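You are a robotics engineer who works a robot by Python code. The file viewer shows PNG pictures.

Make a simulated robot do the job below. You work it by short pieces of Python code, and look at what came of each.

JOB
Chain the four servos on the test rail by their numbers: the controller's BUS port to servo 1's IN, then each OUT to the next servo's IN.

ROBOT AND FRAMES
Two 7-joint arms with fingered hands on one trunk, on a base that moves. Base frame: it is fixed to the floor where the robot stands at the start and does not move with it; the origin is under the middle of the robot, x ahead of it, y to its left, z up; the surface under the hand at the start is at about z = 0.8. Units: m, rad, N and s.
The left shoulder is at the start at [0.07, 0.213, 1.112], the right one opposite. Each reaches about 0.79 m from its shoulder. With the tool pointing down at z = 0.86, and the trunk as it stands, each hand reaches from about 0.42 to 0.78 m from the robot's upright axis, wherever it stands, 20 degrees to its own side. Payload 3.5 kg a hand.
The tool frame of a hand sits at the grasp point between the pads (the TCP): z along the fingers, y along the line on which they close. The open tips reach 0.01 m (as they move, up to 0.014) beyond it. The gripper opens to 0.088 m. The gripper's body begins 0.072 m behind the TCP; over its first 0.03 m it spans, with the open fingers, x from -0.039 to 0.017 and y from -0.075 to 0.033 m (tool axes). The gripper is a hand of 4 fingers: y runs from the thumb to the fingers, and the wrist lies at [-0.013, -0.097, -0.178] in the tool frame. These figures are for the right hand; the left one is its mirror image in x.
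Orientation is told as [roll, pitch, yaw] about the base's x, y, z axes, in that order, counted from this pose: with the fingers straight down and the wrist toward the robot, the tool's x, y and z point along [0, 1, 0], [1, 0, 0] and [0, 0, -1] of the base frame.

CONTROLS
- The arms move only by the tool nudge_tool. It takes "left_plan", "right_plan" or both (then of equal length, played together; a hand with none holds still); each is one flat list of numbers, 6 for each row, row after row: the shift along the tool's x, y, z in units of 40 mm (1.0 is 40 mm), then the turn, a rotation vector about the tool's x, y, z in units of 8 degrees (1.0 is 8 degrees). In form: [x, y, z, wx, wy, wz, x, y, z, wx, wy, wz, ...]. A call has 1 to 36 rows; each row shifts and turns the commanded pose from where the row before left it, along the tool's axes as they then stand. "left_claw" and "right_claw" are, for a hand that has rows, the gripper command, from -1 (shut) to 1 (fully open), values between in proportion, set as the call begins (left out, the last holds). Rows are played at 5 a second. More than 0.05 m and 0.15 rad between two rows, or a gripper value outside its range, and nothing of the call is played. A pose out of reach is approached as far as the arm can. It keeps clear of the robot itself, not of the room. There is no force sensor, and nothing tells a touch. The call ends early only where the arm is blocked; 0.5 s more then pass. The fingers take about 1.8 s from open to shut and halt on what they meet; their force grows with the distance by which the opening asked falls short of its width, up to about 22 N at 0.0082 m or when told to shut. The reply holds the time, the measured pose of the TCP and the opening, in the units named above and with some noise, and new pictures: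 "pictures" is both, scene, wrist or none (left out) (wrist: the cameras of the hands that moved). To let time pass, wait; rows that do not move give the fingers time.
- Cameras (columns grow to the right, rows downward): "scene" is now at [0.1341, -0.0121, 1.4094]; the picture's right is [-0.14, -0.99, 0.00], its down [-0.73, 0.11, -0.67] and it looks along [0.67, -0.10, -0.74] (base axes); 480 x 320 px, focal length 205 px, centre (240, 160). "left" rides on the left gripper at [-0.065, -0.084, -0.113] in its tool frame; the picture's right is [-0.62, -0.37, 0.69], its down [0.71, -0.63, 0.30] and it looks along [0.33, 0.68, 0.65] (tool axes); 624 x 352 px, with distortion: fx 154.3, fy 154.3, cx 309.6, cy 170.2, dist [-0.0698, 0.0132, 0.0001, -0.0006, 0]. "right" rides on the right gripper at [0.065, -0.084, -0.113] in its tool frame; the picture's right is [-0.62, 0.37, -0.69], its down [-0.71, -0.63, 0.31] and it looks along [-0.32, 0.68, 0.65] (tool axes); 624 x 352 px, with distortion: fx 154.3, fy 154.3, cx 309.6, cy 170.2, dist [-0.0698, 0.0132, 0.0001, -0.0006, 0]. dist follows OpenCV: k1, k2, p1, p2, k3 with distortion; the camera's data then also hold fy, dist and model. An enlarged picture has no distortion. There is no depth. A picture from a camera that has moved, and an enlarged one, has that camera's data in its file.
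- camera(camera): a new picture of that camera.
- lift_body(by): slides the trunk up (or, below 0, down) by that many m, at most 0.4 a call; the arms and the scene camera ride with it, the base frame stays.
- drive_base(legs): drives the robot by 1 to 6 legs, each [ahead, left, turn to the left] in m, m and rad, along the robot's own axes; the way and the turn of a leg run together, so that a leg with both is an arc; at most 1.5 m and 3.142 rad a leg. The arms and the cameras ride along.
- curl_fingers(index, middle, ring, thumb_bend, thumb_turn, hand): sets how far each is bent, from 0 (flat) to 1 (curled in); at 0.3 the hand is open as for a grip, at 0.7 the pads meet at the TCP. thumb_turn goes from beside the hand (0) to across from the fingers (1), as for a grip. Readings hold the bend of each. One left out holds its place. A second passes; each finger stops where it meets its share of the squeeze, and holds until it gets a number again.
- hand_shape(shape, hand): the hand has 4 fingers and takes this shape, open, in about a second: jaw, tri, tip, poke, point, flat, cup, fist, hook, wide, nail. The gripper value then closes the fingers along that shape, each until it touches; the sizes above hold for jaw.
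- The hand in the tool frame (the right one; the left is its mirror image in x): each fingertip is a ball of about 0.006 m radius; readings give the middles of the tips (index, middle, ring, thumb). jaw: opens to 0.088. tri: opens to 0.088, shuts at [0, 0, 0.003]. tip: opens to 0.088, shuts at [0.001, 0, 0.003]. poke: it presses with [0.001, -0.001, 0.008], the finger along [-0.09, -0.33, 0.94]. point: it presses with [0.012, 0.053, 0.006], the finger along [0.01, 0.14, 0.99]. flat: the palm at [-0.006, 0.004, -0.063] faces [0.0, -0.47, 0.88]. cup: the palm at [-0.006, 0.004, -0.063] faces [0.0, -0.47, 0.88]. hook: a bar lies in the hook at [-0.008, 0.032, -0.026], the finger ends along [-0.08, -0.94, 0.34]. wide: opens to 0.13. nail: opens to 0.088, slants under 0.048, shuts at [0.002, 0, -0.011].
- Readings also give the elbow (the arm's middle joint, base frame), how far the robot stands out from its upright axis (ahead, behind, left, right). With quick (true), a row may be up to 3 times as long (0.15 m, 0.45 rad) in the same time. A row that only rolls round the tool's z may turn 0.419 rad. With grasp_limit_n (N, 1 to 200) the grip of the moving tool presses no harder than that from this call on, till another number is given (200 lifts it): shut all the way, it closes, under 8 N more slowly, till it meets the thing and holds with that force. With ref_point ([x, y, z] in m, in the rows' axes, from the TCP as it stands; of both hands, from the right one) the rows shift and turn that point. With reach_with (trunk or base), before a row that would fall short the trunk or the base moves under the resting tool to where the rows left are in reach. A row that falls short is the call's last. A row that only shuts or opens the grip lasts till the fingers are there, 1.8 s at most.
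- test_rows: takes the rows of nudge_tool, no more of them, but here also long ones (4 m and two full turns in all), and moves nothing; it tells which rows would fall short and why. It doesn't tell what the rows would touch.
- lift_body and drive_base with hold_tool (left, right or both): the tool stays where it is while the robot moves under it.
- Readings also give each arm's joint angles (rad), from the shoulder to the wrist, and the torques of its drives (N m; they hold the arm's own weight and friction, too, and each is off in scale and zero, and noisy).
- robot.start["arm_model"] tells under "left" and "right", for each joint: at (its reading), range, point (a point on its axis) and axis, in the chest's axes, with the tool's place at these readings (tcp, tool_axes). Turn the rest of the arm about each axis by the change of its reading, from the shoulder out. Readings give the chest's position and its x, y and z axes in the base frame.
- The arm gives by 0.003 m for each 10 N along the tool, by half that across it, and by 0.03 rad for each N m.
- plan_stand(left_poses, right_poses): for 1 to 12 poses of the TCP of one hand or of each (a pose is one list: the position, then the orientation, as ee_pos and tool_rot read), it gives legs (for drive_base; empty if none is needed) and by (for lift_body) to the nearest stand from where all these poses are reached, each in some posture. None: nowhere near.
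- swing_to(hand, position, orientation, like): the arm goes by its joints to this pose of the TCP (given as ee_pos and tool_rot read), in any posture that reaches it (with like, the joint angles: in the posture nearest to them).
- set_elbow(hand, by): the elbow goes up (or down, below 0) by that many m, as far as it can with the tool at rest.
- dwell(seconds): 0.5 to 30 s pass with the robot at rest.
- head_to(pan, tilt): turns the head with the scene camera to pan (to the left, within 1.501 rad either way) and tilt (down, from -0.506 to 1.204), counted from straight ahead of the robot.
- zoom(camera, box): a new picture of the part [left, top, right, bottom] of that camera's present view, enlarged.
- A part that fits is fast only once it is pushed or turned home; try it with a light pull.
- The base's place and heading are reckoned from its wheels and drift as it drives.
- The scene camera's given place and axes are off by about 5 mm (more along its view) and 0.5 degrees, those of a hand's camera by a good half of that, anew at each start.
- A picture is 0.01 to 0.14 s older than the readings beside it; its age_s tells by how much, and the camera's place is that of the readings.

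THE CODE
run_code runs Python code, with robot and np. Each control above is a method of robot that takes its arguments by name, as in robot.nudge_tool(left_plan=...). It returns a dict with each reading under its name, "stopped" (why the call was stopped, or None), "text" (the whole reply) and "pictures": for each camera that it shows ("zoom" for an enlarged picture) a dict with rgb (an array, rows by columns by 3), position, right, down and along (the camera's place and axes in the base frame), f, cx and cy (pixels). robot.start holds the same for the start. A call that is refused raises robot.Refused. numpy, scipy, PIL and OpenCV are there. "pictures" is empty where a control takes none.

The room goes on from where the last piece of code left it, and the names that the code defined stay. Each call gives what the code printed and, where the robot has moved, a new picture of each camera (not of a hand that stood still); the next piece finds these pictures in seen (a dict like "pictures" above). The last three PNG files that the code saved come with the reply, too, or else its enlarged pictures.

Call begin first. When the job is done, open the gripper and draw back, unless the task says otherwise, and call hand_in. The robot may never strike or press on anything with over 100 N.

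Request:
begin()

```text
The code runs in /workdir/runs/start0.
clock: 0.0
left_ee_pos: [0.4496, 0.1244, 1.0906]
left_tool_rot: [0.002, -0.001, 0.0]
left_opening: 0.0876
left_shape: jaw
left_bend: [0.3, 0.3, 0.3, 0.3, 0.97]
left_fingertips: [[-0.0047, 0.0494, 0.0022], [0.0092, 0.0504, 0.0034], [0.0228, 0.0499, -0.0005], [0.0, -0.0503, 0.0011]]
left_joint angles: [2.847, 0.428, 0.85, 2.128, 0.923, -0.274, 0.01]
left_joint torques: [7.21, -0.6, 3.2, -4.32, -0.03, 0.4, 0.0]
left_elbow: [0.1699, 0.3165, 1.3717]
right_ee_pos: [0.4957, -0.3103, 1.0507]
right_tool_rot: [0.001, 0.001, 0.0]
right_opening: 0.0876
right_shape: jaw
right_bend: [0.3, 0.3, 0.3, 0.3, 0.97]
right_fingertips: [[0.0046, 0.0492, 0.0022], [-0.009, 0.0501, 0.0032], [-0.0228, 0.05, 0.0001], [0.0001, -0.0504, 0.0012]]
right_joint angles: [2.892, 0.028, -0.419, 2.007, -0.318, -0.264, -0.206]
right_joint torques: [7.63, -1.31, -0.76, -6.58, -0.17, 0.31, 0.03]
right_elbow: [0.1665, -0.2326, 1.3917]
trunk travel left (down, up): [-0.675, 0.165]
robot x, y, heading: [-0.0024, -0.0002, -0.0]
stands out: [0.56, 0.265, 0.387, 0.364]
chest position: [0.0025, -0.0009, 1.1121]
chest axes: [[1.0, 0.0, -0.0024], [0.0, 1.0, 0.0002], [0.0024, -0.0002, 1.0]]
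head pan, tilt: [-0.145, 0.831]
at 0 s; pictures: scene, right, left
```

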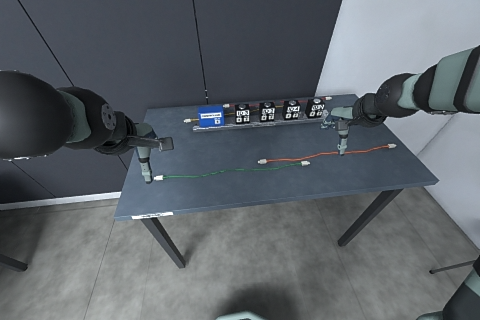

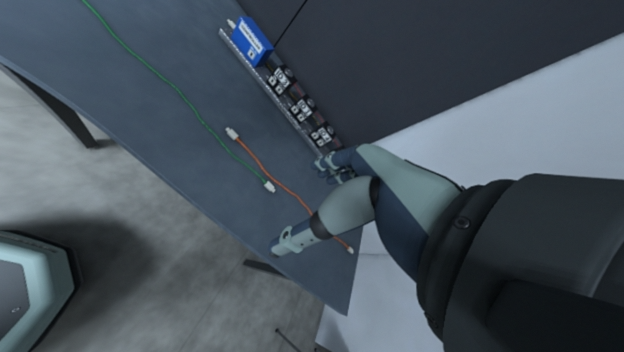

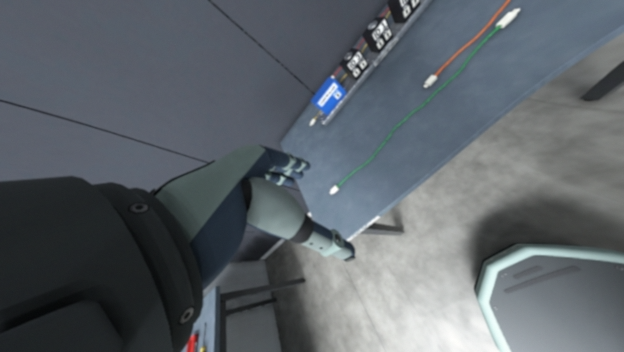

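```python
from PIL import Image
import numpy as np
def save(r,name,key='zoom'):
    Image.fromarray(r['pictures'][key]['rgb']).save(name)
r=robot.zoom(camera='scene',box=[180,85,260,138]); save(r,'a.png'); print(r['text'])
r=robot.zoom(camera='scene',box=[255,85,335,138]); save(r,'b.png')
r=robot.zoom(camera='scene',box=[110,70,450,230]); save(r,'c.png')
print(robot.start['arm_model'])
print(robot.start.keys())
```

```text
6.00 times; it has an f, cx and cy of its own
{'left': {'at': [2.8475, 0.42673, 0.8498, 2.12703, 0.92398, -0.27332, 0.0103], 'range': [[-1.15192, 2.96706], [-0.40143, 2.56563], [-2.56563, 2.56563], [0.03491, 2.51327], [-1.46608, 1.46608], [-2.00713, 2.00713], [-3.00197, 3.00197]], 'point': [[0.0673, 0.1457, 0.0003], [0.0673, 0.2131, 0.0003], [0.0905, 0.2498, 0.0775], [0.1655, 0.3156, 0.2606], [0.2881, 0.1382, 0.2021], [0.3458, 0.138, 0.1584], [0.379, 0.138, 0.1146]], 'axis': [[0.0, -1.0, 0.0002], [-0.9577, 0.0001, 0.2876], [-0.2618, -0.4141, -0.8718], [0.6409, 0.6008, -0.4779], [0.6033, -0.0093, 0.7974], [-0.0075, -1.0, -0.006], [-0.605, -0.0003, 0.7962]], 'slides': [False, False, False, False, False, False, False], 'tcp': [0.4434, 0.1254, -0.019], 'tool_axes': [[-0.0007, 1.0, -0.0002], [1.0, 0.0007, 0.004], [0.004, -0.0002, -1.0]]}, 'right': {'at': [2.89236, 0.02845, -0.4187, 2.008, -0.31748, -0.26337, -0.2063], 'range': [[-1.15192, 2.96706], [-0.40143, 2.56563], [-2.56563, 2.56563], [0.03491, 2.51327], [-1.46608, 1.46608], [-2.00713, 2.00713], [-3.00197, 3.00197]], 'point': [[0.0673, -0.1451, 0.0004], [0.0673, -0.2126, 0.0004], [0.089, -0.2151, 0.0862], [0.1649, -0.2327, 0.2796], [0.3365, -0.3174, 0.1642], [0.3934, -0.3213, 0.1197], [0.4267, -0.3213, 0.0759]], 'axis': [[0.0, -1.0, 0.0002], [0.9697, -0.0001, -0.2443], [0.2442, -0.0283, 0.9693], [0.4006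, 0.9132, -0.0743], [-0.5951, 0.1977, -0.7789], [-0.1632, -0.9788, -0.1238], [0.6049, -0.0001, -0.7963]], 'slides': [False, False, False, False, False, False, False], 'tcp': [0.491, -0.3087, -0.0577], 'tool_axes': [[0.0, 1.0, -0.0001], [1.0, 0.0, 0.0038], [0.0038, -0.0001, -1.0]]}}
dict_keys(['stopped', 'text', 'clock', 'left_ee_pos', 'left_tool_rot', 'left_opening', 'left_shape', 'left_bend', 'left_fingertips', 'left_joint angles', 'left_joint torques', 'left_elbow', 'right_ee_pos', 'right_tool_rot', 'right_opening', 'right_shape', 'right_bend', 'right_fingertips', 'right_joint angles', 'right_joint torques', 'right_elbow', 'trunk travel left (down, up)', 'robot x, y, heading', 'stands out', 'chest position', 'chest axes', 'head pan, tilt', 'pictures', 'arm_model'])
at 0 s; pictures: a.png, b.png, c.png
```

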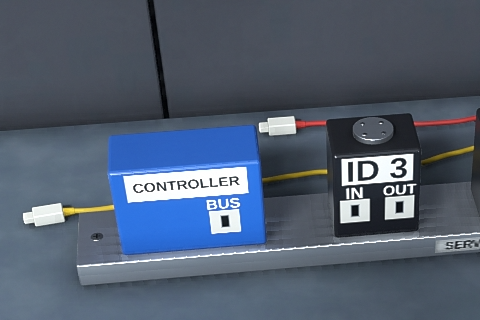

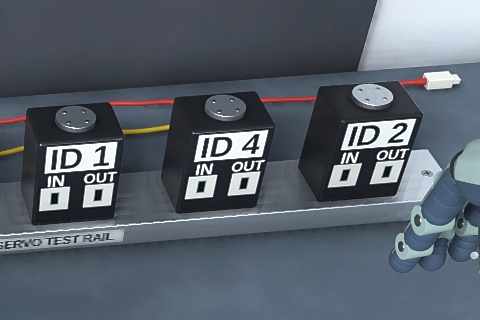

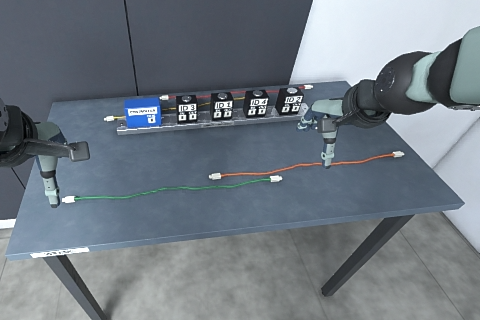

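```python
def ray(p,u,v):
    d=np.array(p['along'])+np.array(p['right'])*(u-p['cx'])/p['f']+np.array(p['down'])*(v-p['cy'])/p.get('fy',p['f'])
    return np.array(p['position']),d/np.linalg.norm(d)
def onz(p,u,v,z):
    o,d=ray(p,u,v); return o+d*(z-o[2])/d[2]
S=robot.start['pictures']['scene']
print({k:v for k,v in S.items() if k!='rgb'})
print({k:v for k,v in robot.start['pictures']['left'].items() if k!='rgb'})
for n,(u,v) in dict(gL=(159,178),gR=(305,163),oL=(262,161),oR=(392,146),yL=(188,120.5),rL=(226.5,106),rR=(328.5,98.5),railFL=(193,132.5),railFR=(330,121),tFL=(114,218),tFR=(439,181),tBL=(146,109),tBR=(354,94)).items():
    print(n,onz(S,u,v,0.8).round(3))
r=robot.zoom(camera='scene',box=[140,160,200,200]); save(r,'a.png')
r=robot.zoom(camera='scene',box=[250,140,322,188]); save(r,'b.png')
r=robot.zoom(camera='scene',box=[350,125,410,165]); save(r,'c.png')
```

```text
{'position': array([ 0.1341, -0.0121,  1.4094]), 'right': array([-1.447e-01, -9.895e-01,  1.000e-04]), 'down': array([-0.7323,  0.107 , -0.6725]), 'along': array([ 0.6654, -0.0974, -0.7401]), 'f': 204.7, 'cx': 240.0, 'cy': 160.0, 'age_s': 0.04}
{'position': array([0.364 , 0.0597, 1.2031]), 'right': array([-0.3687, -0.6201, -0.6924]), 'down': array([-0.6314,  0.7138, -0.303 ]), 'along': array([ 0.6822,  0.3255, -0.6547]), 'f': 154.3, 'cx': 309.6, 'cy': 170.2, 'fy': 154.3, 'dist': array([-0.0698,  0.0132,  0.0001, -0.0006,  0.    ]), 'model': 'radial', 'age_s': 0.016}
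gL [0.636 0.219 0.8  ]
gR [ 0.629 -0.345  0.8  ]
oL [ 0.664 -0.179  0.8  ]
oR [ 0.668 -0.749  0.8  ]
yL [0.976 0.121 0.8  ]
rL [ 1.074 -0.077  0.8  ]
rR [ 1.066 -0.643  0.8  ]
railFL [0.882 0.096 0.8  ]
railFR [ 0.872 -0.563  0.8  ]
tFL [0.492 0.343 0.8  ]
tFR [ 0.473 -0.802  0.8  ]
tBL [1.107 0.339 0.8  ]
tBR [ 1.09  -0.808  0.8  ]
at 0 s; pictures: a.png, b.png, c.png
```

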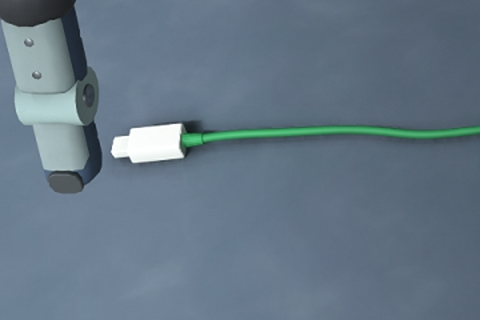

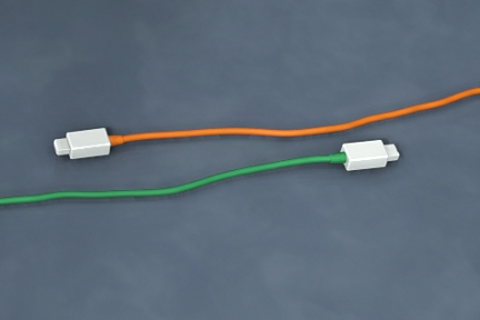

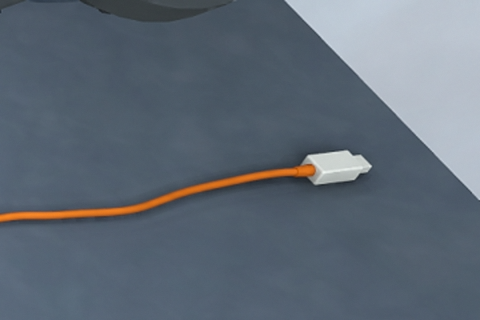

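```python
import time
r=robot.head_to(pan=0,tilt=1.2); save(r,'a.png','scene'); print(r['text'])
P=r['pictures']['scene']; print({k:v for k,v in P.items() if k!='rgb'})
```

```text
clock: 1.2
left_ee_pos: [0.4498, 0.1243, 1.091]
left_tool_rot: [0.002, 0.001, 0.0]
left_opening: 0.0876
left_shape: jaw
left_bend: [0.3, 0.3, 0.3, 0.3, 0.97]
left_fingertips: [[-0.0047, 0.0494, 0.0022], [0.0092, 0.0504, 0.0034], [0.0228, 0.0499, -0.0005], [0.0, -0.0503, 0.0011]]
left_joint angles: [2.847, 0.426, 0.85, 2.124, 0.925, -0.276, 0.009]
left_joint torques: [7.2, -0.67, 3.22, -4.28, -0.01, 0.4, -0.01]
left_elbow: [0.1699, 0.3165, 1.3717]
right_ee_pos: [0.4959, -0.3104, 1.051]
right_tool_rot: [0.001, 0.001, 0.0]
right_opening: 0.0876
right_shape: jaw
right_bend: [0.3, 0.3, 0.3, 0.3, 0.97]
right_fingertips: [[0.0046, 0.0492, 0.0022], [-0.009, 0.0501, 0.0032], [-0.0228, 0.05, 0.0001], [0.0001, -0.0504, 0.0012]]
right_joint angles: [2.892, 0.03, -0.419, 2.005, -0.318, -0.265, -0.206]
right_joint torques: [7.52, -1.44, -0.75, -6.57, -0.16, 0.32, 0.02]
right_elbow: [0.1665, -0.2326, 1.3917]
trunk travel left (down, up): [-0.675, 0.165]
robot x, y, heading: [-0.0024, -0.0002, -0.0]
stands out: [0.56, 0.265, 0.386, 0.364]
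chest position: [0.0025, -0.0009, 1.1121]
chest axes: [[1.0, 0.0, -0.0024], [0.0, 1.0, 0.0002], [0.0024, -0.0002, 1.0]]
head pan, tilt: [0.002, 1.201]
{'position': array([ 1.1050e-01, -2.0000e-04,  1.3836e+00]), 'right': array([ 1.5e-03, -1.0e+00, -2.0e-04]), 'down': array([-0.9331, -0.0013, -0.3597]), 'along': array([ 3.597e-01,  8.000e-04, -9.331e-01]), 'f': 204.7, 'cx': 240.0, 'cy': 160.0, 'age_s': 0.027}
at 1 s; pictures: scene, a.png
```

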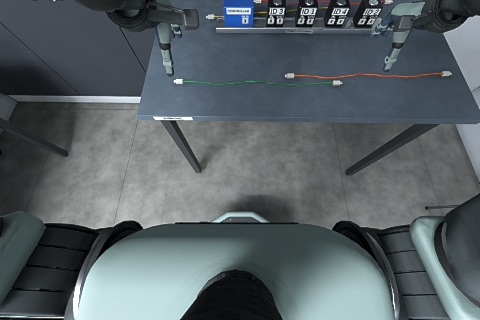

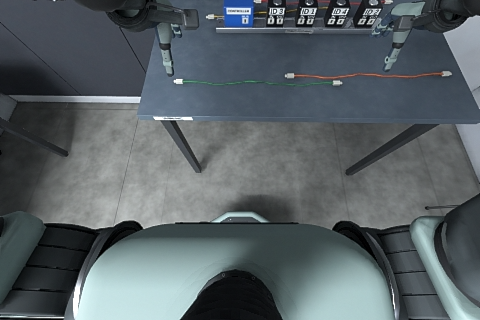

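```python
r=robot.drive_base(legs=[[0.2,-0.15,0]]); print(r['text'])
r=robot.head_to(pan=0,tilt=0.8); save(r,'a.png','scene')
P=r['pictures']['scene']; print({k:v for k,v in P.items() if k!='rgb'})
```

```text
clock: 3.5
left_ee_pos: [0.659, -0.0296, 1.0901]
left_tool_rot: [0.0, 0.004, -0.004]
left_opening: 0.0876
left_shape: jaw
left_bend: [0.3, 0.3, 0.3, 0.3, 0.97]
left_fingertips: [[-0.0047, 0.0494, 0.0022], [0.0092, 0.0504, 0.0034], [0.0228, 0.0499, -0.0005], [0.0, -0.0503, 0.0011]]
left_joint angles: [2.847, 0.426, 0.85, 2.126, 0.923, -0.274, 0.009]
left_joint torques: [7.61, -0.18, 3.44, -4.03, 0.08, 0.32, 0.02]
left_elbow: [0.3797, 0.1623, 1.3696]
right_ee_pos: [0.705, -0.4635, 1.0505]
right_tool_rot: [0.004, 0.004, -0.003]
right_opening: 0.0876
right_shape: jaw
right_bend: [0.3, 0.3, 0.3, 0.3, 0.97]
right_fingertips: [[0.0046, 0.0492, 0.0022], [-0.009, 0.0501, 0.0032], [-0.0228, 0.05, 0.0001], [0.0001, -0.0504, 0.0012]]
right_joint angles: [2.89, 0.03, -0.419, 2.005, -0.318, -0.267, -0.206]
right_joint torques: [8.05, -1.45, -1.12, -6.26, -0.21, 0.34, -0.03]
right_elbow: [0.3779, -0.386, 1.3916]
trunk travel left (down, up): [-0.675, 0.165]
robot x, y, heading: [0.2076, -0.153, -0.007]
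stands out: [0.562, 0.265, 0.386, 0.365]
chest position: [0.2138, -0.1522, 1.1109]
chest axes: [[1.0, -0.0043, -0.0035], [0.0043, 1.0, 0.0008], [0.0035, -0.0008, 1.0]]
head pan, tilt: [0.002, 1.201]
{'position': array([ 0.3455, -0.1523,  1.4121]), 'right': array([-2.7e-03, -1.0e+00, -2.0e-04]), 'down': array([-0.7181,  0.0021, -0.696 ]), 'along': array([ 0.696 , -0.0017, -0.7181]), 'f': 204.7, 'cx': 240.0, 'cy': 160.0, 'age_s': 0.031}
at 5 s; pictures: scene, right, left, a.png
```

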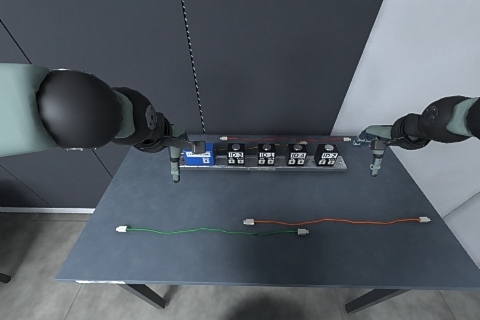

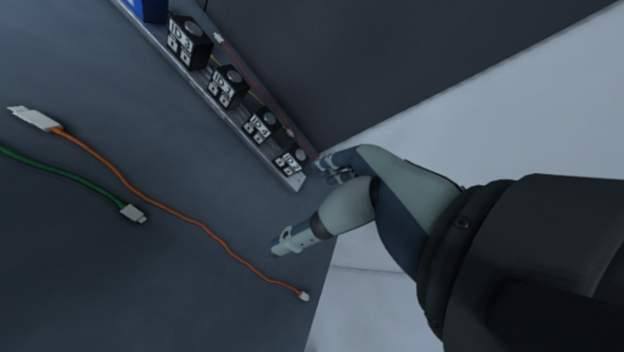

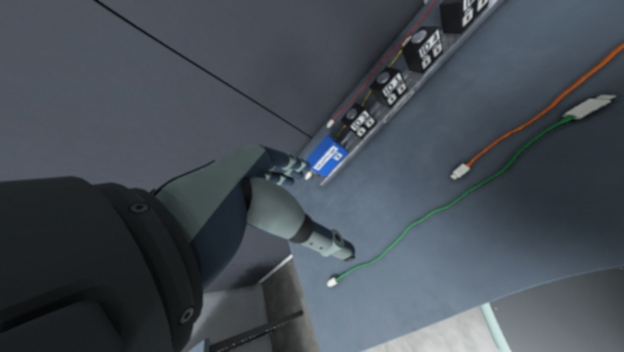

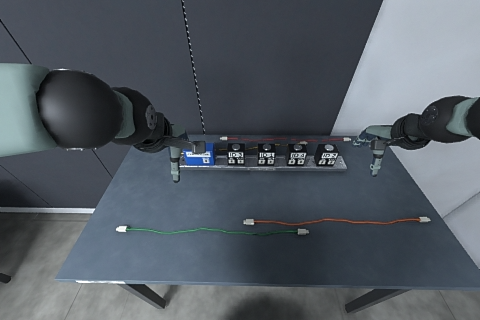

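```python
from scipy.spatial.transform import Rotation as Rot
import cv2
R0=np.array([[0,1,0],[1,0,0],[0,0,-1.]]).T
def rpy2R(a): return Rot.from_euler('xyz',a).as_matrix()@R0
def R2rpy(R): return Rot.from_matrix(R@R0.T).as_euler('xyz')
last={'r':r}
def upd(r):
    if 'left_ee_pos' in r: last['r']=r
    if r.get('stopped'): print('STOPPED:',r['stopped'])
    return r
def pose(h,r=None):
    r=r or last['r']; return np.array(r[h+'_ee_pos']),rpy2R(r[h+'_tool_rot'])
def zoom(cam,box,name=None):
    r=robot.zoom(camera=cam,box=[float(b) for b in box]); p=r['pictures']['zoom']
    if name: Image.fromarray(p['rgb']).save(name)
    return p
p=zoom('scene',[222,130,282,170],'a.png')
p=zoom('scene',[282,130,342,170],'b.png')
p=zoom('scene',[240,205,315,245],'c.png')
print({k:v for k,v in p.items() if k!='rgb'},p['rgb'].shape)
```

```text
{'position': array([ 0.3455, -0.1523,  1.4121]), 'right': array([-2.7e-03, -1.0e+00, -2.0e-04]), 'down': array([-0.7181,  0.0021, -0.696 ]), 'along': array([ 0.696 , -0.0017, -0.7181]), 'f': 1309.9, 'cx': 0.0, 'cy': -256.0, 'age_s': 0.031} (320, 480, 3)
at 5 s; pictures: a.png, b.png, c.png
```

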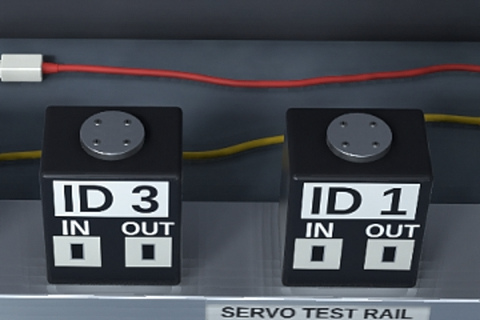

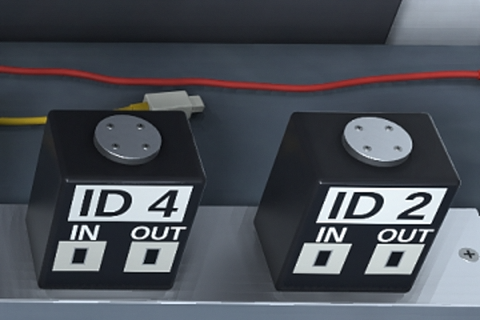

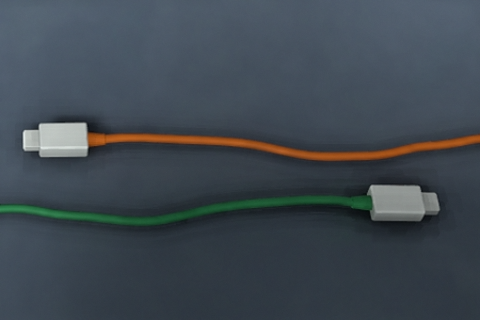

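```python
def rows_between(p0,Ra,p1,Rb,step=0.03,astep=0.12,n=None):
    dr=Rot.from_matrix(Ra.T@Rb).as_rotvec()
    if n is None: n=max(1,int(np.ceil(np.linalg.norm(p1-p0)/step-1e-9)),int(np.ceil(np.linalg.norm(dr)/astep-1e-9)))
    out=[];R=Ra.copy()
    for i in range(n):
        out+=list(R.T@((p1-p0)/n)/0.04)+list(dr/n/np.radians(8))
        R=R@Rot.from_rotvec(dr/n).as_matrix()
    return [float(x) for x in out]
def play(h,rows,claw=None,**kw):
    r=None
    for i in range(0,len(rows),216):
        a={h+'_plan':rows[i:i+216]}
        if claw is not None: a[h+'_claw']=float(claw)
        r=upd(robot.nudge_tool(**a,**kw))
        if r.get('stopped'): break
    return r
def goto(h,p,R=None,step=0.03,astep=0.12,claw=None,**kw):
    p0,Ra=pose(h)
    if R is None: R=Ra
    R=np.array(R,float)
    if R.shape==(3,): R=rpy2R(R)
    r=play(h,rows_between(p0,Ra,np.array(p,float),R,step,astep),claw,**kw)
    p1,Rb=pose(h)
    e=np.array(p)-p1; ea=Rot.from_matrix(R@Rb.T).as_rotvec()
    if np.linalg.norm(e)>0.003 or np.linalg.norm(ea)>0.03: print('goto err',e.round(4),ea.round(3))
    return r
def rel(h,d,step=0.03,claw=None,**kw):
    p0,Ra=pose(h)
    return play(h,rows_between(p0,Ra,p0+np.array(d,float),Ra,step),claw,**kw)
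def st(h):
    r=last['r']; print(h,r[h+'_ee_pos'],r[h+'_tool_rot'],'open',r[h+'_opening'],'q',r[h+'_joint angles'],'elb',r[h+'_elbow'])
def test(h,wps):
    p0,Ra=pose(h); rows=[]
    for p,R in wps:
        R=np.array(R,float)
        if R.shape==(3,): R=rpy2R(R)
        rows+=rows_between(p0,Ra,np.array(p,float),R,0.2,0.5); p0,Ra=np.array(p,float),R
    return robot.test_rows(**{h+'_plan':rows})['text']
print(onz(p,63,140,0.81),onz(p,397,203,0.81))
print(test('right',[([0.66,-0.25,0.87],[0,0,0])]))
r=goto('right',[0.66,-0.25,0.87],[0,0,0]); st('right')
r=robot.camera(camera='right')
```

```text
[ 0.65596505 -0.18417815  0.81      ] [ 0.62309984 -0.34258521  0.81      ]
every row is in reach
right fingertips at the last pose, as now bent (base frame): [[0.709, -0.245, 0.869], [0.71, -0.259, 0.868], [0.71, -0.273, 0.871], [0.61, -0.25, 0.87]]
right [0.6603, -0.2508, 0.8689] [0.002, 0.002, -0.003] open 0.0876 q [2.489, -0.18, 0.377, 2.241, 0.339, 0.37, 0.401] elb [0.4733, -0.3001, 1.324]
at 8 s; pictures: scene, right
```

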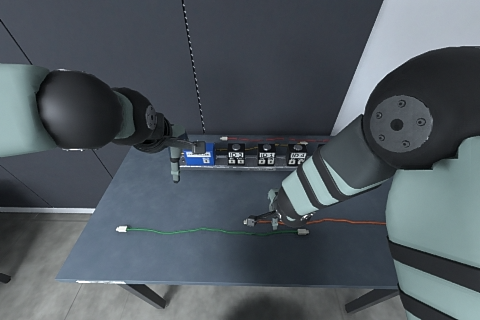

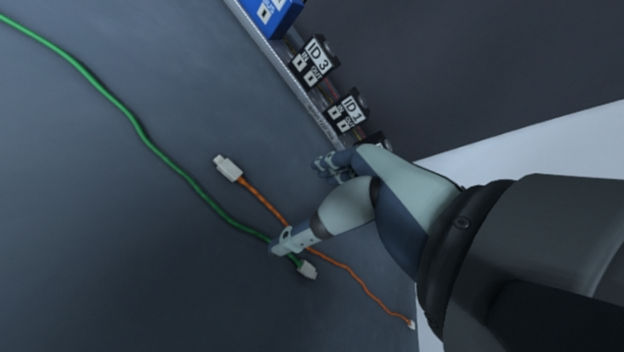

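```python
def proj(p,X):
    d=np.array(X,float)-np.array(p['position'])
    z=d@np.array(p['along']); x=d@np.array(p['right'])/z; y=d@np.array(p['down'])/z
    if 'dist' in p and p['dist'] is not None:
        k1,k2,p1,p2,k3=p['dist']; r2=x*x+y*y; f=1+k1*r2+k2*r2*r2+k3*r2**3
        x,y=x*f+2*p1*x*y+p2*(r2+2*x*x),y*f+p1*(r2+2*y*y)+2*p2*x*y
    return np.array([p['cx']+p['f']*x,p['cy']+p.get('fy',p['f'])*y])
def ray(p,u,v):
    x=(u-p['cx'])/p['f']; y=(v-p['cy'])/p.get('fy',p['f'])
    if 'dist' in p and p['dist'] is not None:
        x,y=cv2.undistortPoints(np.array([[[x,y]]],float),np.eye(3),np.array(p['dist'],float))[0,0]
    d=np.array(p['along'])+np.array(p['right'])*x+np.array(p['down'])*y
    return np.array(p['position']),d/np.linalg.norm(d)
def cam(c): return robot.camera(camera=c)['pictures'][c]
def look(c,X,name=None,w=None):
    P=cam(c); u,v=proj(P,X); H,W=P['rgb'].shape[:2]
    w=w or W/6; h=w*H/W
    l=min(max(u-w/2,0),W-w); t=min(max(v-h/2,0),H-h)
    return zoom(c,[l,t,l+w,t+h],name)
def info(p): print({k:v for k,v in p.items() if k!='rgb'},p['rgb'].shape)
p=look('right',[0.656,-0.184,0.81],'a.png',70); info(p)
p=look('right',[0.90,-0.16,0.84],'b.png',90); info(p)
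p=look('right',[0.623,-0.3426,0.81],'c.png',70); info(p)
```

```text
{'position': array([ 0.5772, -0.1858,  0.9838]), 'right': array([ 0.3667, -0.6213,  0.6925]), 'down': array([-0.6338, -0.7118, -0.3029]), 'along': array([ 0.681 , -0.3279, -0.6547]), 'f': 1291.9, 'cx': 1036.8, 'cy': 164.2, 'age_s': 0.025} (350, 624, 3)
{'position': array([ 0.5772, -0.1858,  0.9838]), 'right': array([ 0.3667, -0.6213,  0.6925]), 'down': array([-0.6338, -0.7118, -0.3029]), 'along': array([ 0.681 , -0.3279, -0.6547]), 'f': 981.0, 'cx': 302.7, 'cy': 756.5, 'age_s': 0.025} (350, 624, 3)
{'position': array([ 0.5772, -0.1858,  0.9838]), 'right': array([ 0.3667, -0.6213,  0.6925]), 'down': array([-0.6338, -0.7118, -0.3029]), 'along': array([ 0.681 , -0.3279, -0.6547]), 'f': 1237.5, 'cx': 350.9, 'cy': -681.4, 'age_s': 0.025} (350, 624, 3)
at 8 s; pictures: a.png, b.png, c.png
```

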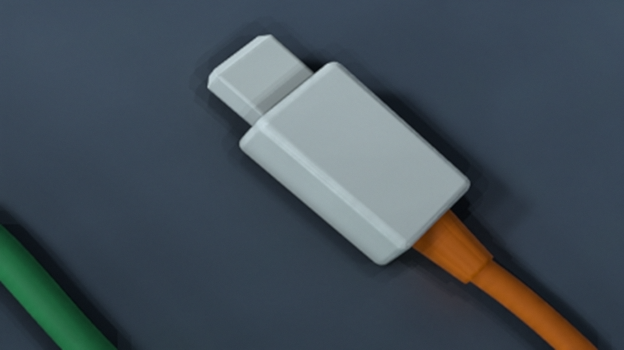

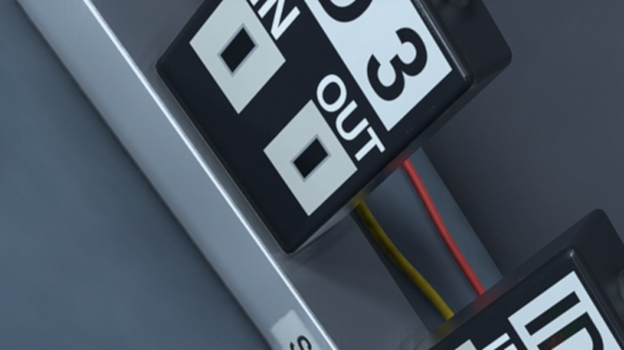

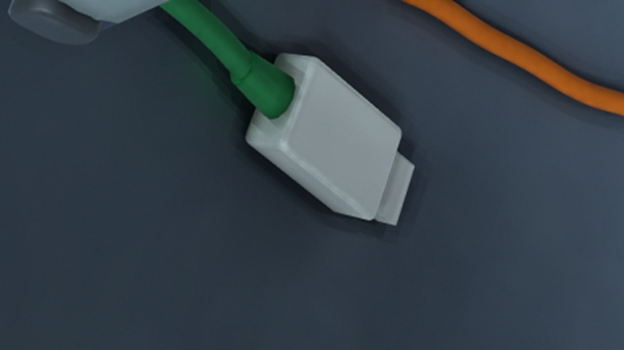

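```python
def tri(rays):
    A=np.zeros((3,3));b=np.zeros(3)
    for o,d in rays:
        M=np.eye(3)-np.outer(d,d);A+=M;b+=M@o
    X=np.linalg.solve(A,b)
    return X,[float(np.linalg.norm(np.cross(X-o,d)).round(4)) for o,d in rays]
Pa=dict(P); Pa.update(f=204.7*8,cx=144,cy=240)
Pb=dict(P); Pb.update(f=204.7*8,cx=(240-282)*8,cy=240)
pb=dict(p); pb.update(f=981.0,cx=302.7,cy=756.5)
S1=dict(S); S1.update(f=204.7*6,cx=60*6,cy=75*6)
print(tri([ray(Pa,77,252),ray(pb,238,50)]))
print(tri([ray(Pa,149,252),ray(pb,310,158)]))
print(tri([ray(Pa,149,252),ray(pb,310,158),ray(S1,401,207)]))
pa=dict(p); pa.update(f=1291.9,cx=1036.8,cy=164.2)
for z in (0.805,0.81):
  c=[onz(pa,u,v,z) for u,v in [(260,120),(335,62),(470,185),(400,250)]]
  print(np.array(c).round(4))
def onx(p,u,v,x):
    o,d=ray(p,u,v); return o+d*(x-o[0])/d[0]
def ony(p,u,v,y):
    o,d=ray(p,u,v); return o+d*(y-o[1])/d[1]
```

```text
(array([ 0.88152836, -0.12295745,  0.85157686]), [0.0012, 0.0012])
(array([ 0.88069569, -0.15645801,  0.8519113 ]), [0.0005, 0.0005])
(array([ 0.88321408, -0.15514441,  0.848364  ]), [0.001, 0.0028, 0.0037])
[[ 0.6585 -0.174   0.805 ]
 [ 0.6717 -0.1741  0.805 ]
 [ 0.6718 -0.1982  0.805 ]
 [ 0.6578 -0.1979  0.805 ]]
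[[ 0.6562 -0.1743  0.81  ]
 [ 0.669  -0.1744  0.81  ]
 [ 0.6692 -0.1978  0.81  ]
 [ 0.6556 -0.1976  0.81  ]]
at 8 s; pictures: none, as the robot has not moved
```

```python
def Rins(h,th):
    s,c=np.sin(th),np.cos(th); sg=1 if h=='right' else -1
    z=np.array([s,sg*c,0]); y=np.array([0,0,-1.]); return np.array([np.cross(y,z),y,z]).T
def Rpick(h,th,a):
    a=np.array([a[0],a[1],0.]); a/=np.linalg.norm(a); sg=1 if h=='right' else -1
    z=np.array([0,0,-1.])*np.cos(th)+a*np.sin(th); x=sg*(a*np.cos(th)+np.array([0,0,1.])*np.sin(th))
    return np.array([x,np.cross(z,x),z]).T
th=np.radians(45)
print(test('right',[([0.68,-0.25,1.0],Rpick('right',th,[0,1])),([0.68,-0.25,1.0],Rins('right',th)),([0.85,-0.25,0.85],Rins('right',th))]))
goto('right',[0.66,-0.25,1.0]); goto('right',[0.68,-0.25,1.0],Rpick('right',th,[0,1])); st('right')
for s in ['tri','nail','tip']:
    r=upd(robot.hand_shape(shape=s,hand='right')); print(s,'open',r['right_fingertips'],r['right_bend'],r['right_opening'])
    for c in (0,-0.5,-1):
        r=play('right',[0]*6,claw=c); print('  ',c,r['right_fingertips'],r['right_bend'],r['right_opening'])
```

```text
every row is in reach
right fingertips at the last pose, as now bent (base frame): [[0.855, -0.251, 0.803], [0.846, -0.24, 0.802], [0.834, -0.232, 0.802], [0.851, -0.248, 0.902]]
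goto err [-0.0035 -0.0021 -0.004 ] [0. 0. 0.]
goto err [0.0035 0.0008 0.0019] [ 0.006  0.    -0.001]
right [0.6765, -0.2508, 0.9981] [0.779, 0.0, 0.001] open 0.0876 q [2.656, 0.621, 0.215, 2.274, -0.155, 0.161, -0.014] elb [0.4176, -0.5355, 1.3144]
tri open [[0.007, 0.0484, 0.0022], [-0.0072, 0.0494, 0.0024], [-0.021, -0.0059, -0.0403], [0.0001, -0.0504, 0.0012]] [0.31, 0.3, 0.92, 0.3, 0.97] 0.0864
   0 [[0.0073, 0.0282, 0.0044], [-0.0074, 0.0265, 0.0036], [-0.0207, -0.0057, -0.0462], [0.0001, -0.0281, 0.003]] [0.5, 0.5, 0.95, 0.5, 1.0] 0.043
   -0.5 [[0.0069, 0.0158, 0.0044], [-0.008, 0.0173, 0.0033], [-0.0208, -0.0054, -0.0472], [0.0002, -0.0173, 0.0022]] [0.6, 0.6, 0.95, 0.61, 1.0] 0.0202
   -1 [[0.0073, 0.002, 0.0024], [-0.0073, 0.002, 0.0029], [-0.0208, -0.0054, -0.0472], [0.0002, -0.0052, 0.0028]] [0.7, 0.71, 0.95, 0.7, 1.0] 0.0002
nail open [[0.0016, 0.0471, 0.003], [-0.0069, -0.0032, -0.0378], [-0.0208, -0.0054, -0.0472], [0.0001, -0.0458, 0.0022]] [0.32, 0.91, 0.95, 0.34, 0.98] 0.0803
   0 [[0.0008, 0.0283, -0.0101], [-0.007, -0.0024, -0.038], [-0.0213, -0.0053, -0.0452], [0.0007, -0.0287, -0.0114]] [0.57, 0.93, 0.95, 0.38, 1.0] 0.0435
   -0.5 [[0.0025, 0.0153, -0.0099], [-0.0067, -0.0034, -0.0398], [-0.0205, -0.0063, -0.0469], [0.0022, -0.0162, -0.0118]] [0.72, 0.93, 0.95, 0.5, 1.0] 0.0209
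   -1 [[0.003, 0.0035, -0.0099], [-0.0067, -0.0034, -0.0398], [-0.0205, -0.0063, -0.0469], [0.0024, -0.0057, -0.0105]] [0.76, 0.93, 0.95, 0.56, 1.0] 0.0003
tip open [[-0.0004, 0.0477, 0.002], [-0.0067, -0.0034, -0.0398], [-0.0205, -0.0063, -0.0469], [0.0014, -0.0478, 0.0018]] [0.31, 0.93, 0.95, 0.34, 0.98] 0.0784
   0 [[-0.0006, 0.0272, 0.0031], [-0.0067, -0.0034, -0.0398], [-0.0204, -0.0057, -0.0462], [-0.0001, -0.0278, 0.0012]] [0.5, 0.93, 0.95, 0.51, 1.0] 0.043
   -0.5 [[-0.0002, 0.0158, 0.0036], [-0.0062, -0.0032, -0.0391], [-0.0204, -0.0057, -0.0462], [-0.0006, -0.0178, 0.0011]] [0.6, 0.93, 0.95, 0.6, 1.0] 0.0217
   -1 [[0.0008, 0.0022, 0.0034], [-0.007, -0.0033, -0.041], [-0.0204, -0.006, -0.0471], [0.0007, -0.0049, 0.0022]] [0.7, 0.94, 0.96, 0.7, 1.0] 0.0
at 29 s; pictures: scene, right
```

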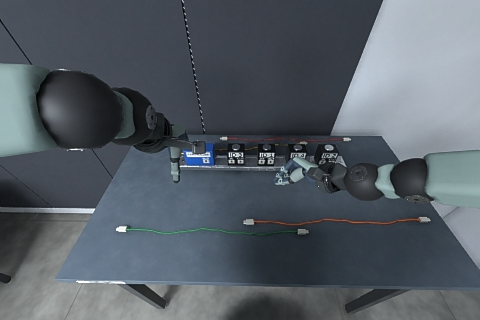

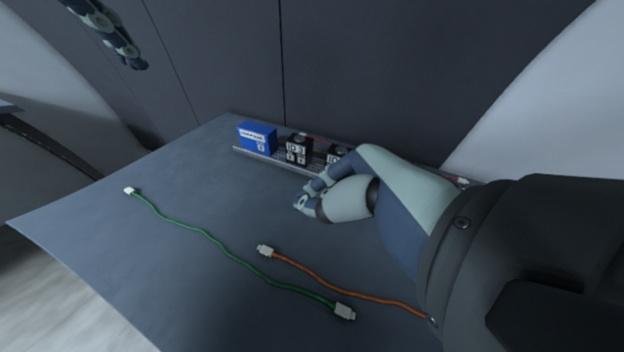

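```python
r=play('right',[0]*6,claw=-0.65); st('right')
X=pose('right')[0]
p=look('scene',X+[0,-0.03,0.03],'a.png',70)
p=look('right',X,'b.png',100)
p=look('left',X+[0,-0.03,0.03],'c.png',130)
print(proj(cam('left'),X))
```

```text
right [0.6765, -0.2508, 0.9981] [0.779, 0.0, 0.001] open 0.0165 q [2.656, 0.621, 0.215, 2.274, -0.155, 0.161, -0.014] elb [0.4166, -0.5312, 1.3142]
[492.45697693  65.25610533]
at 30 s; pictures: scene, right, a.png, b.png, c.png
```

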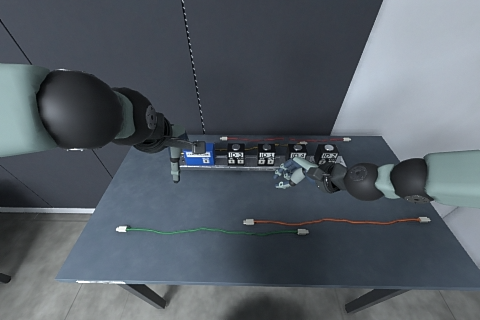

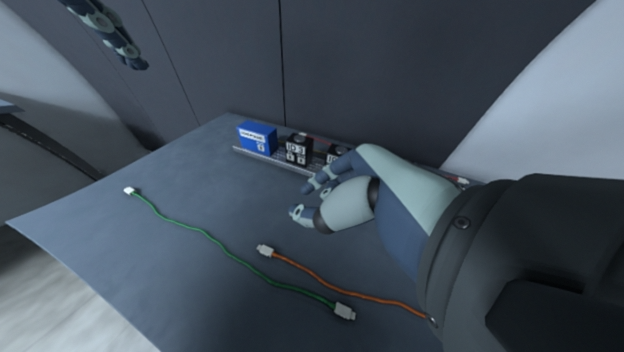

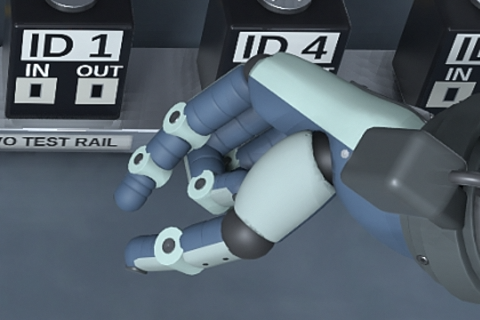

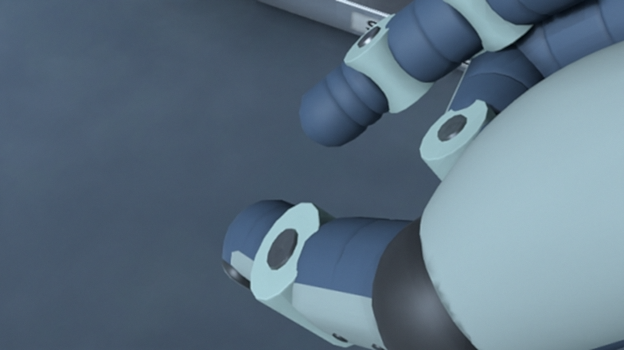

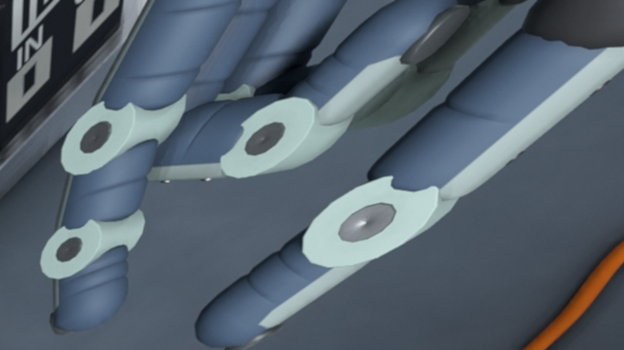

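```python
def goto(h,p,R=None,step=0.03,astep=0.12,claw=None,fine=True,**kw):
    p=np.array(p,float)
    p0,Ra=pose(h)
    if R is None: R=Ra
    R=np.array(R,float)
    if R.shape==(3,): R=rpy2R(R)
    r=play(h,rows_between(p0,Ra,p,R,step,astep)+[0.]*18,claw,**kw)
    for k in range(2):
        p1,Rb=pose(h)
        e=p-p1; ea=Rot.from_matrix(R@Rb.T).as_rotvec()
        if r.get('stopped') or np.linalg.norm(e)>0.008 or np.linalg.norm(ea)>0.05:
            print('goto err',e.round(4),ea.round(3)); break
        if not fine or (np.linalg.norm(e)<0.0007 and np.linalg.norm(ea)<0.006): break
        r=play(h,rows_between(p1,Rb,p,R)+[0.]*18)
    return r
goto('right',[0.78,-0.27,1.05],Rpick('right',th,[0,1])); st('right')
print(test('left',[([0.65,-0.13,0.937],[0,0,0])]))
goto('left',[0.65,-0.13,0.937],[0,0,0]); st('left')
X=pose('right')[0]
p=look('left',X+[0,-0.03,0.02],'c.png',200); info(p)
```

```text
right [0.7816, -0.2702, 1.0502] [0.787, 0.0, -0.001] open 0.0168 q [2.545, 0.538, 0.304, 1.812, -0.164, -0.176, 0.112] elb [0.4435, -0.5057, 1.31]
every row is in reach
left fingertips at the last pose, as now bent (base frame): [[0.699, -0.134, 0.935], [0.7, -0.12, 0.934], [0.7, -0.106, 0.937], [0.6, -0.129, 0.936]]
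left [0.649, -0.1284, 0.9366] [0.004, 0.004, -0.003] open 0.0876 q [2.45, 0.023, 0.93, 2.157, 0.911, 0.126, 0.442] elb [0.4825, 0.0447, 1.3287]
{'position': array([ 0.5659, -0.194 ,  1.051 ]), 'right': array([-0.3734, -0.6167, -0.6931]), 'down': array([-0.6281,  0.7178, -0.3003]), 'along': array([ 0.6827,  0.3232, -0.6554]), 'f': 418.8, 'cx': 436.8, 'cy': 508.3, 'age_s': 0.044} (350, 624, 3)
at 39 s; pictures: scene, right, left, c.png
```

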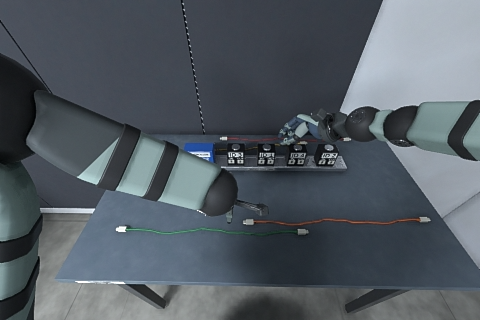

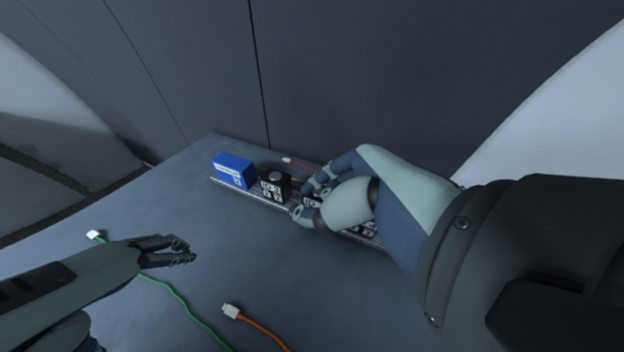

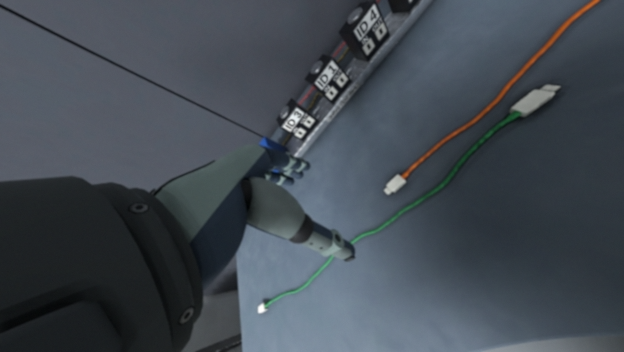

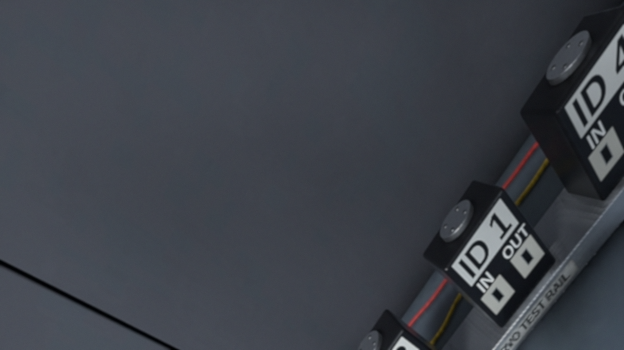

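```python
CAMT={'left':np.array([-0.065,-0.084,-0.113]),'right':np.array([0.065,-0.084,-0.113])}
def upright(p,X,size,N=600,up=(0,0,1)):
    o=np.array(p['position']); a=np.array(X,float)-o; D=np.linalg.norm(a); a/=D
    rr=np.cross(a,up); rr/=np.linalg.norm(rr); dd=np.cross(a,rr); f=N*D/size
    Rc=np.array([p['right'],p['down'],p['along']]); K=np.array([[p['f'],0,p['cx']],[0,p.get('fy',p['f']),p['cy']],[0,0,1]])
    Kv=np.array([[f,0,N/2],[0,f,N/2],[0,0,1]]); H=K@Rc@np.array([rr,dd,a]).T@np.linalg.inv(Kv)
    T=np.array([[1,0,.5],[0,1,.5],[0,0,1]]); H=np.linalg.inv(T)@H@T
    im=cv2.warpPerspective(p['rgb'],H,(N,N),flags=cv2.INTER_CUBIC|cv2.WARP_INVERSE_MAP)
    return dict(rgb=im,position=o,right=rr,down=dd,along=a,f=f,cx=N/2,cy=N/2)
def zoomat(c,X,size,P=None):
    P=P or cam(c); H,W=P['rgb'].shape[:2]
    o=np.array(P['position']); a=np.array(X,float)-o; a/=np.linalg.norm(a)
    e1=np.cross(a,P['down']); e1/=np.linalg.norm(e1); e2=np.cross(a,e1)
    pts=np.array([proj(P,np.array(X)+size/2*(np.cos(t)*e1+np.sin(t)*e2)) for t in np.linspace(0,6.28,16)])
    lo=pts.min(0);hi=pts.max(0);cen=(lo+hi)/2
    w=max(hi[0]-lo[0],(hi[1]-lo[1])*W/H)*1.1; w=min(max(w,W/10),W); h=w*H/W
    l=min(max(cen[0]-w/2,0),W-w); t=min(max(cen[1]-h/2,0),H-h)
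    return zoom(c,[l,t,l+w,t+h])
def view(c,X,size,name=None,N=600,up=(0,0,1),gain=1.0):
    v=upright(zoomat(c,X,size),X,size,N,up)
    if name: Image.fromarray(np.clip(v['rgb']*float(gain),0,255).astype(np.uint8)).save(name)
    return v
Rl=rpy2R([0,0,-0.8]); cp=np.array([0.56,-0.25,1.05])
print(cp-Rl@CAMT['left'])
goto('left',cp-Rl@CAMT['left'],Rl); st('left')
v=view('left',X+[0,-0.03,0.02],0.15,'c.png',gain=1.4)
```

```text
[ 0.66515151 -0.26497198  0.937     ]
left [0.6661, -0.2654, 0.9368] [0.001, 0.001, -0.797] open 0.0876 q [2.293, -0.045, 0.941, 1.801, 0.469, 0.014, -0.433] elb [0.5112, 0.0224, 1.2939]
at 43 s; pictures: scene, left, c.png
```

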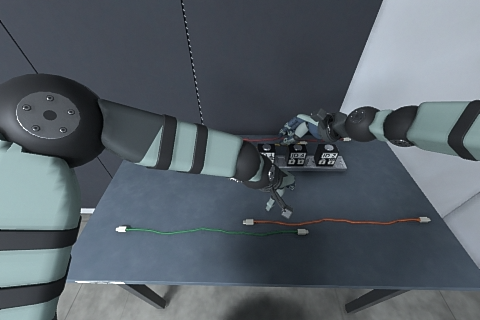

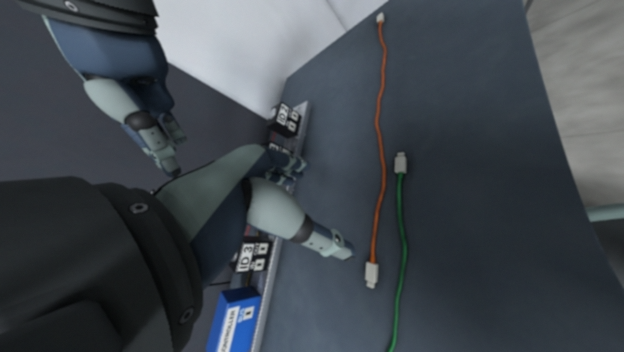

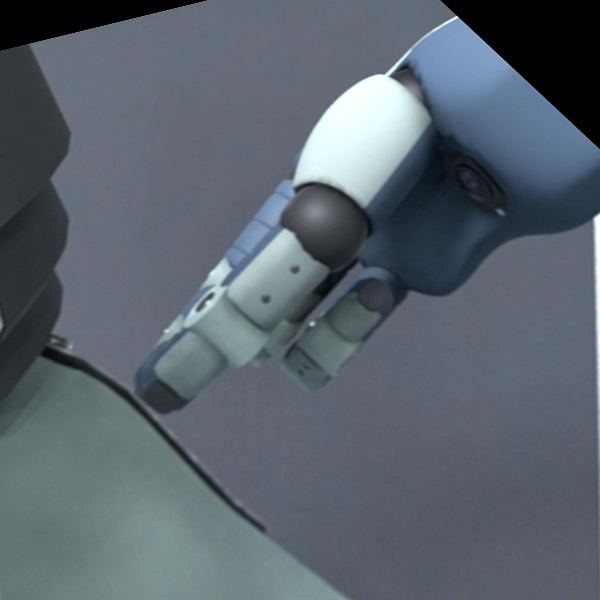

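```python
goto('left',[0.65,0.08,1.02],[0,0,0],fine=False)
goto('right',[0.78,-0.22,0.90],Rpick('right',th,[0,1])); st('right')
def rect(p,C,e1,e2,w,h,res=0.0001):
    # plane picture: centre C, e1 to the right, e2 downward
    W,H=int(round(w/res)),int(round(h/res)); C=np.array(C,float);e1=np.array(e1,float);e2=np.array(e2,float)
    Rc=np.array([p['right'],p['down'],p['along']]); K=np.array([[p['f'],0,p['cx']-.5],[0,p.get('fy',p['f']),p['cy']-.5],[0,0,1]])
    O=C-e1*res*(W-1)/2-e2*res*(H-1)/2
    Hm=K@Rc@np.array([e1*res,e2*res,O-np.array(p['position'])]).T
    im=cv2.warpPerspective(p['rgb'],Hm,(W,H),flags=cv2.INTER_CUBIC|cv2.WARP_INVERSE_MAP)
    return im,(lambda u,v:O+e1*res*u+e2*res*v)
for n,(uu,vv,PP) in {'3I':(77,252,Pa),'3O':(149,252,Pa),'1I':(317,253,Pa),'1O':(389,254,Pa),'4I':(80,256,Pb),'4O':(151,257,Pb),'2I':(323,259,Pb),'2O':(395,260,Pb)}.items():
    print(n,onz(PP,uu,vv,0.8515).round(4))
C=[0.881,-0.253,0.86]
p=zoomat('right',C,0.08); im,_=rect(p,C,[0,-1,0],[0,0,-1],0.09,0.09,0.00015); Image.fromarray(im).save('a.png')
C=[0.881,-0.14,0.86]
p=zoomat('right',C,0.08); im,_=rect(p,C,[0,-1,0],[0,0,-1],0.09,0.09,0.00015); Image.fromarray(im).save('b.png')
v=view('right',[0.881,-0.1,0.85],0.2,'c.png')
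```

```text
right [0.7798, -0.2205, 0.9018] [0.786, -0.003, 0.001] open 0.0168 q [2.128, 0.428, 0.354, 1.787, -0.3, 0.166, -0.023] elb [0.5228, -0.479, 1.2345]
3I [ 0.881  -0.1219  0.8515]
3O [ 0.8809 -0.156   0.8515]
1I [ 0.88   -0.2354  0.8515]
1O [ 0.8793 -0.2694  0.8515]
4I [ 0.8778 -0.35    0.8515]
4O [ 0.877  -0.3834  0.8515]
2I [ 0.8755 -0.4642  0.8515]
2O [ 0.8747 -0.498   0.8515]
at 50 s; pictures: scene, right, left, a.png, b.png, c.png
```

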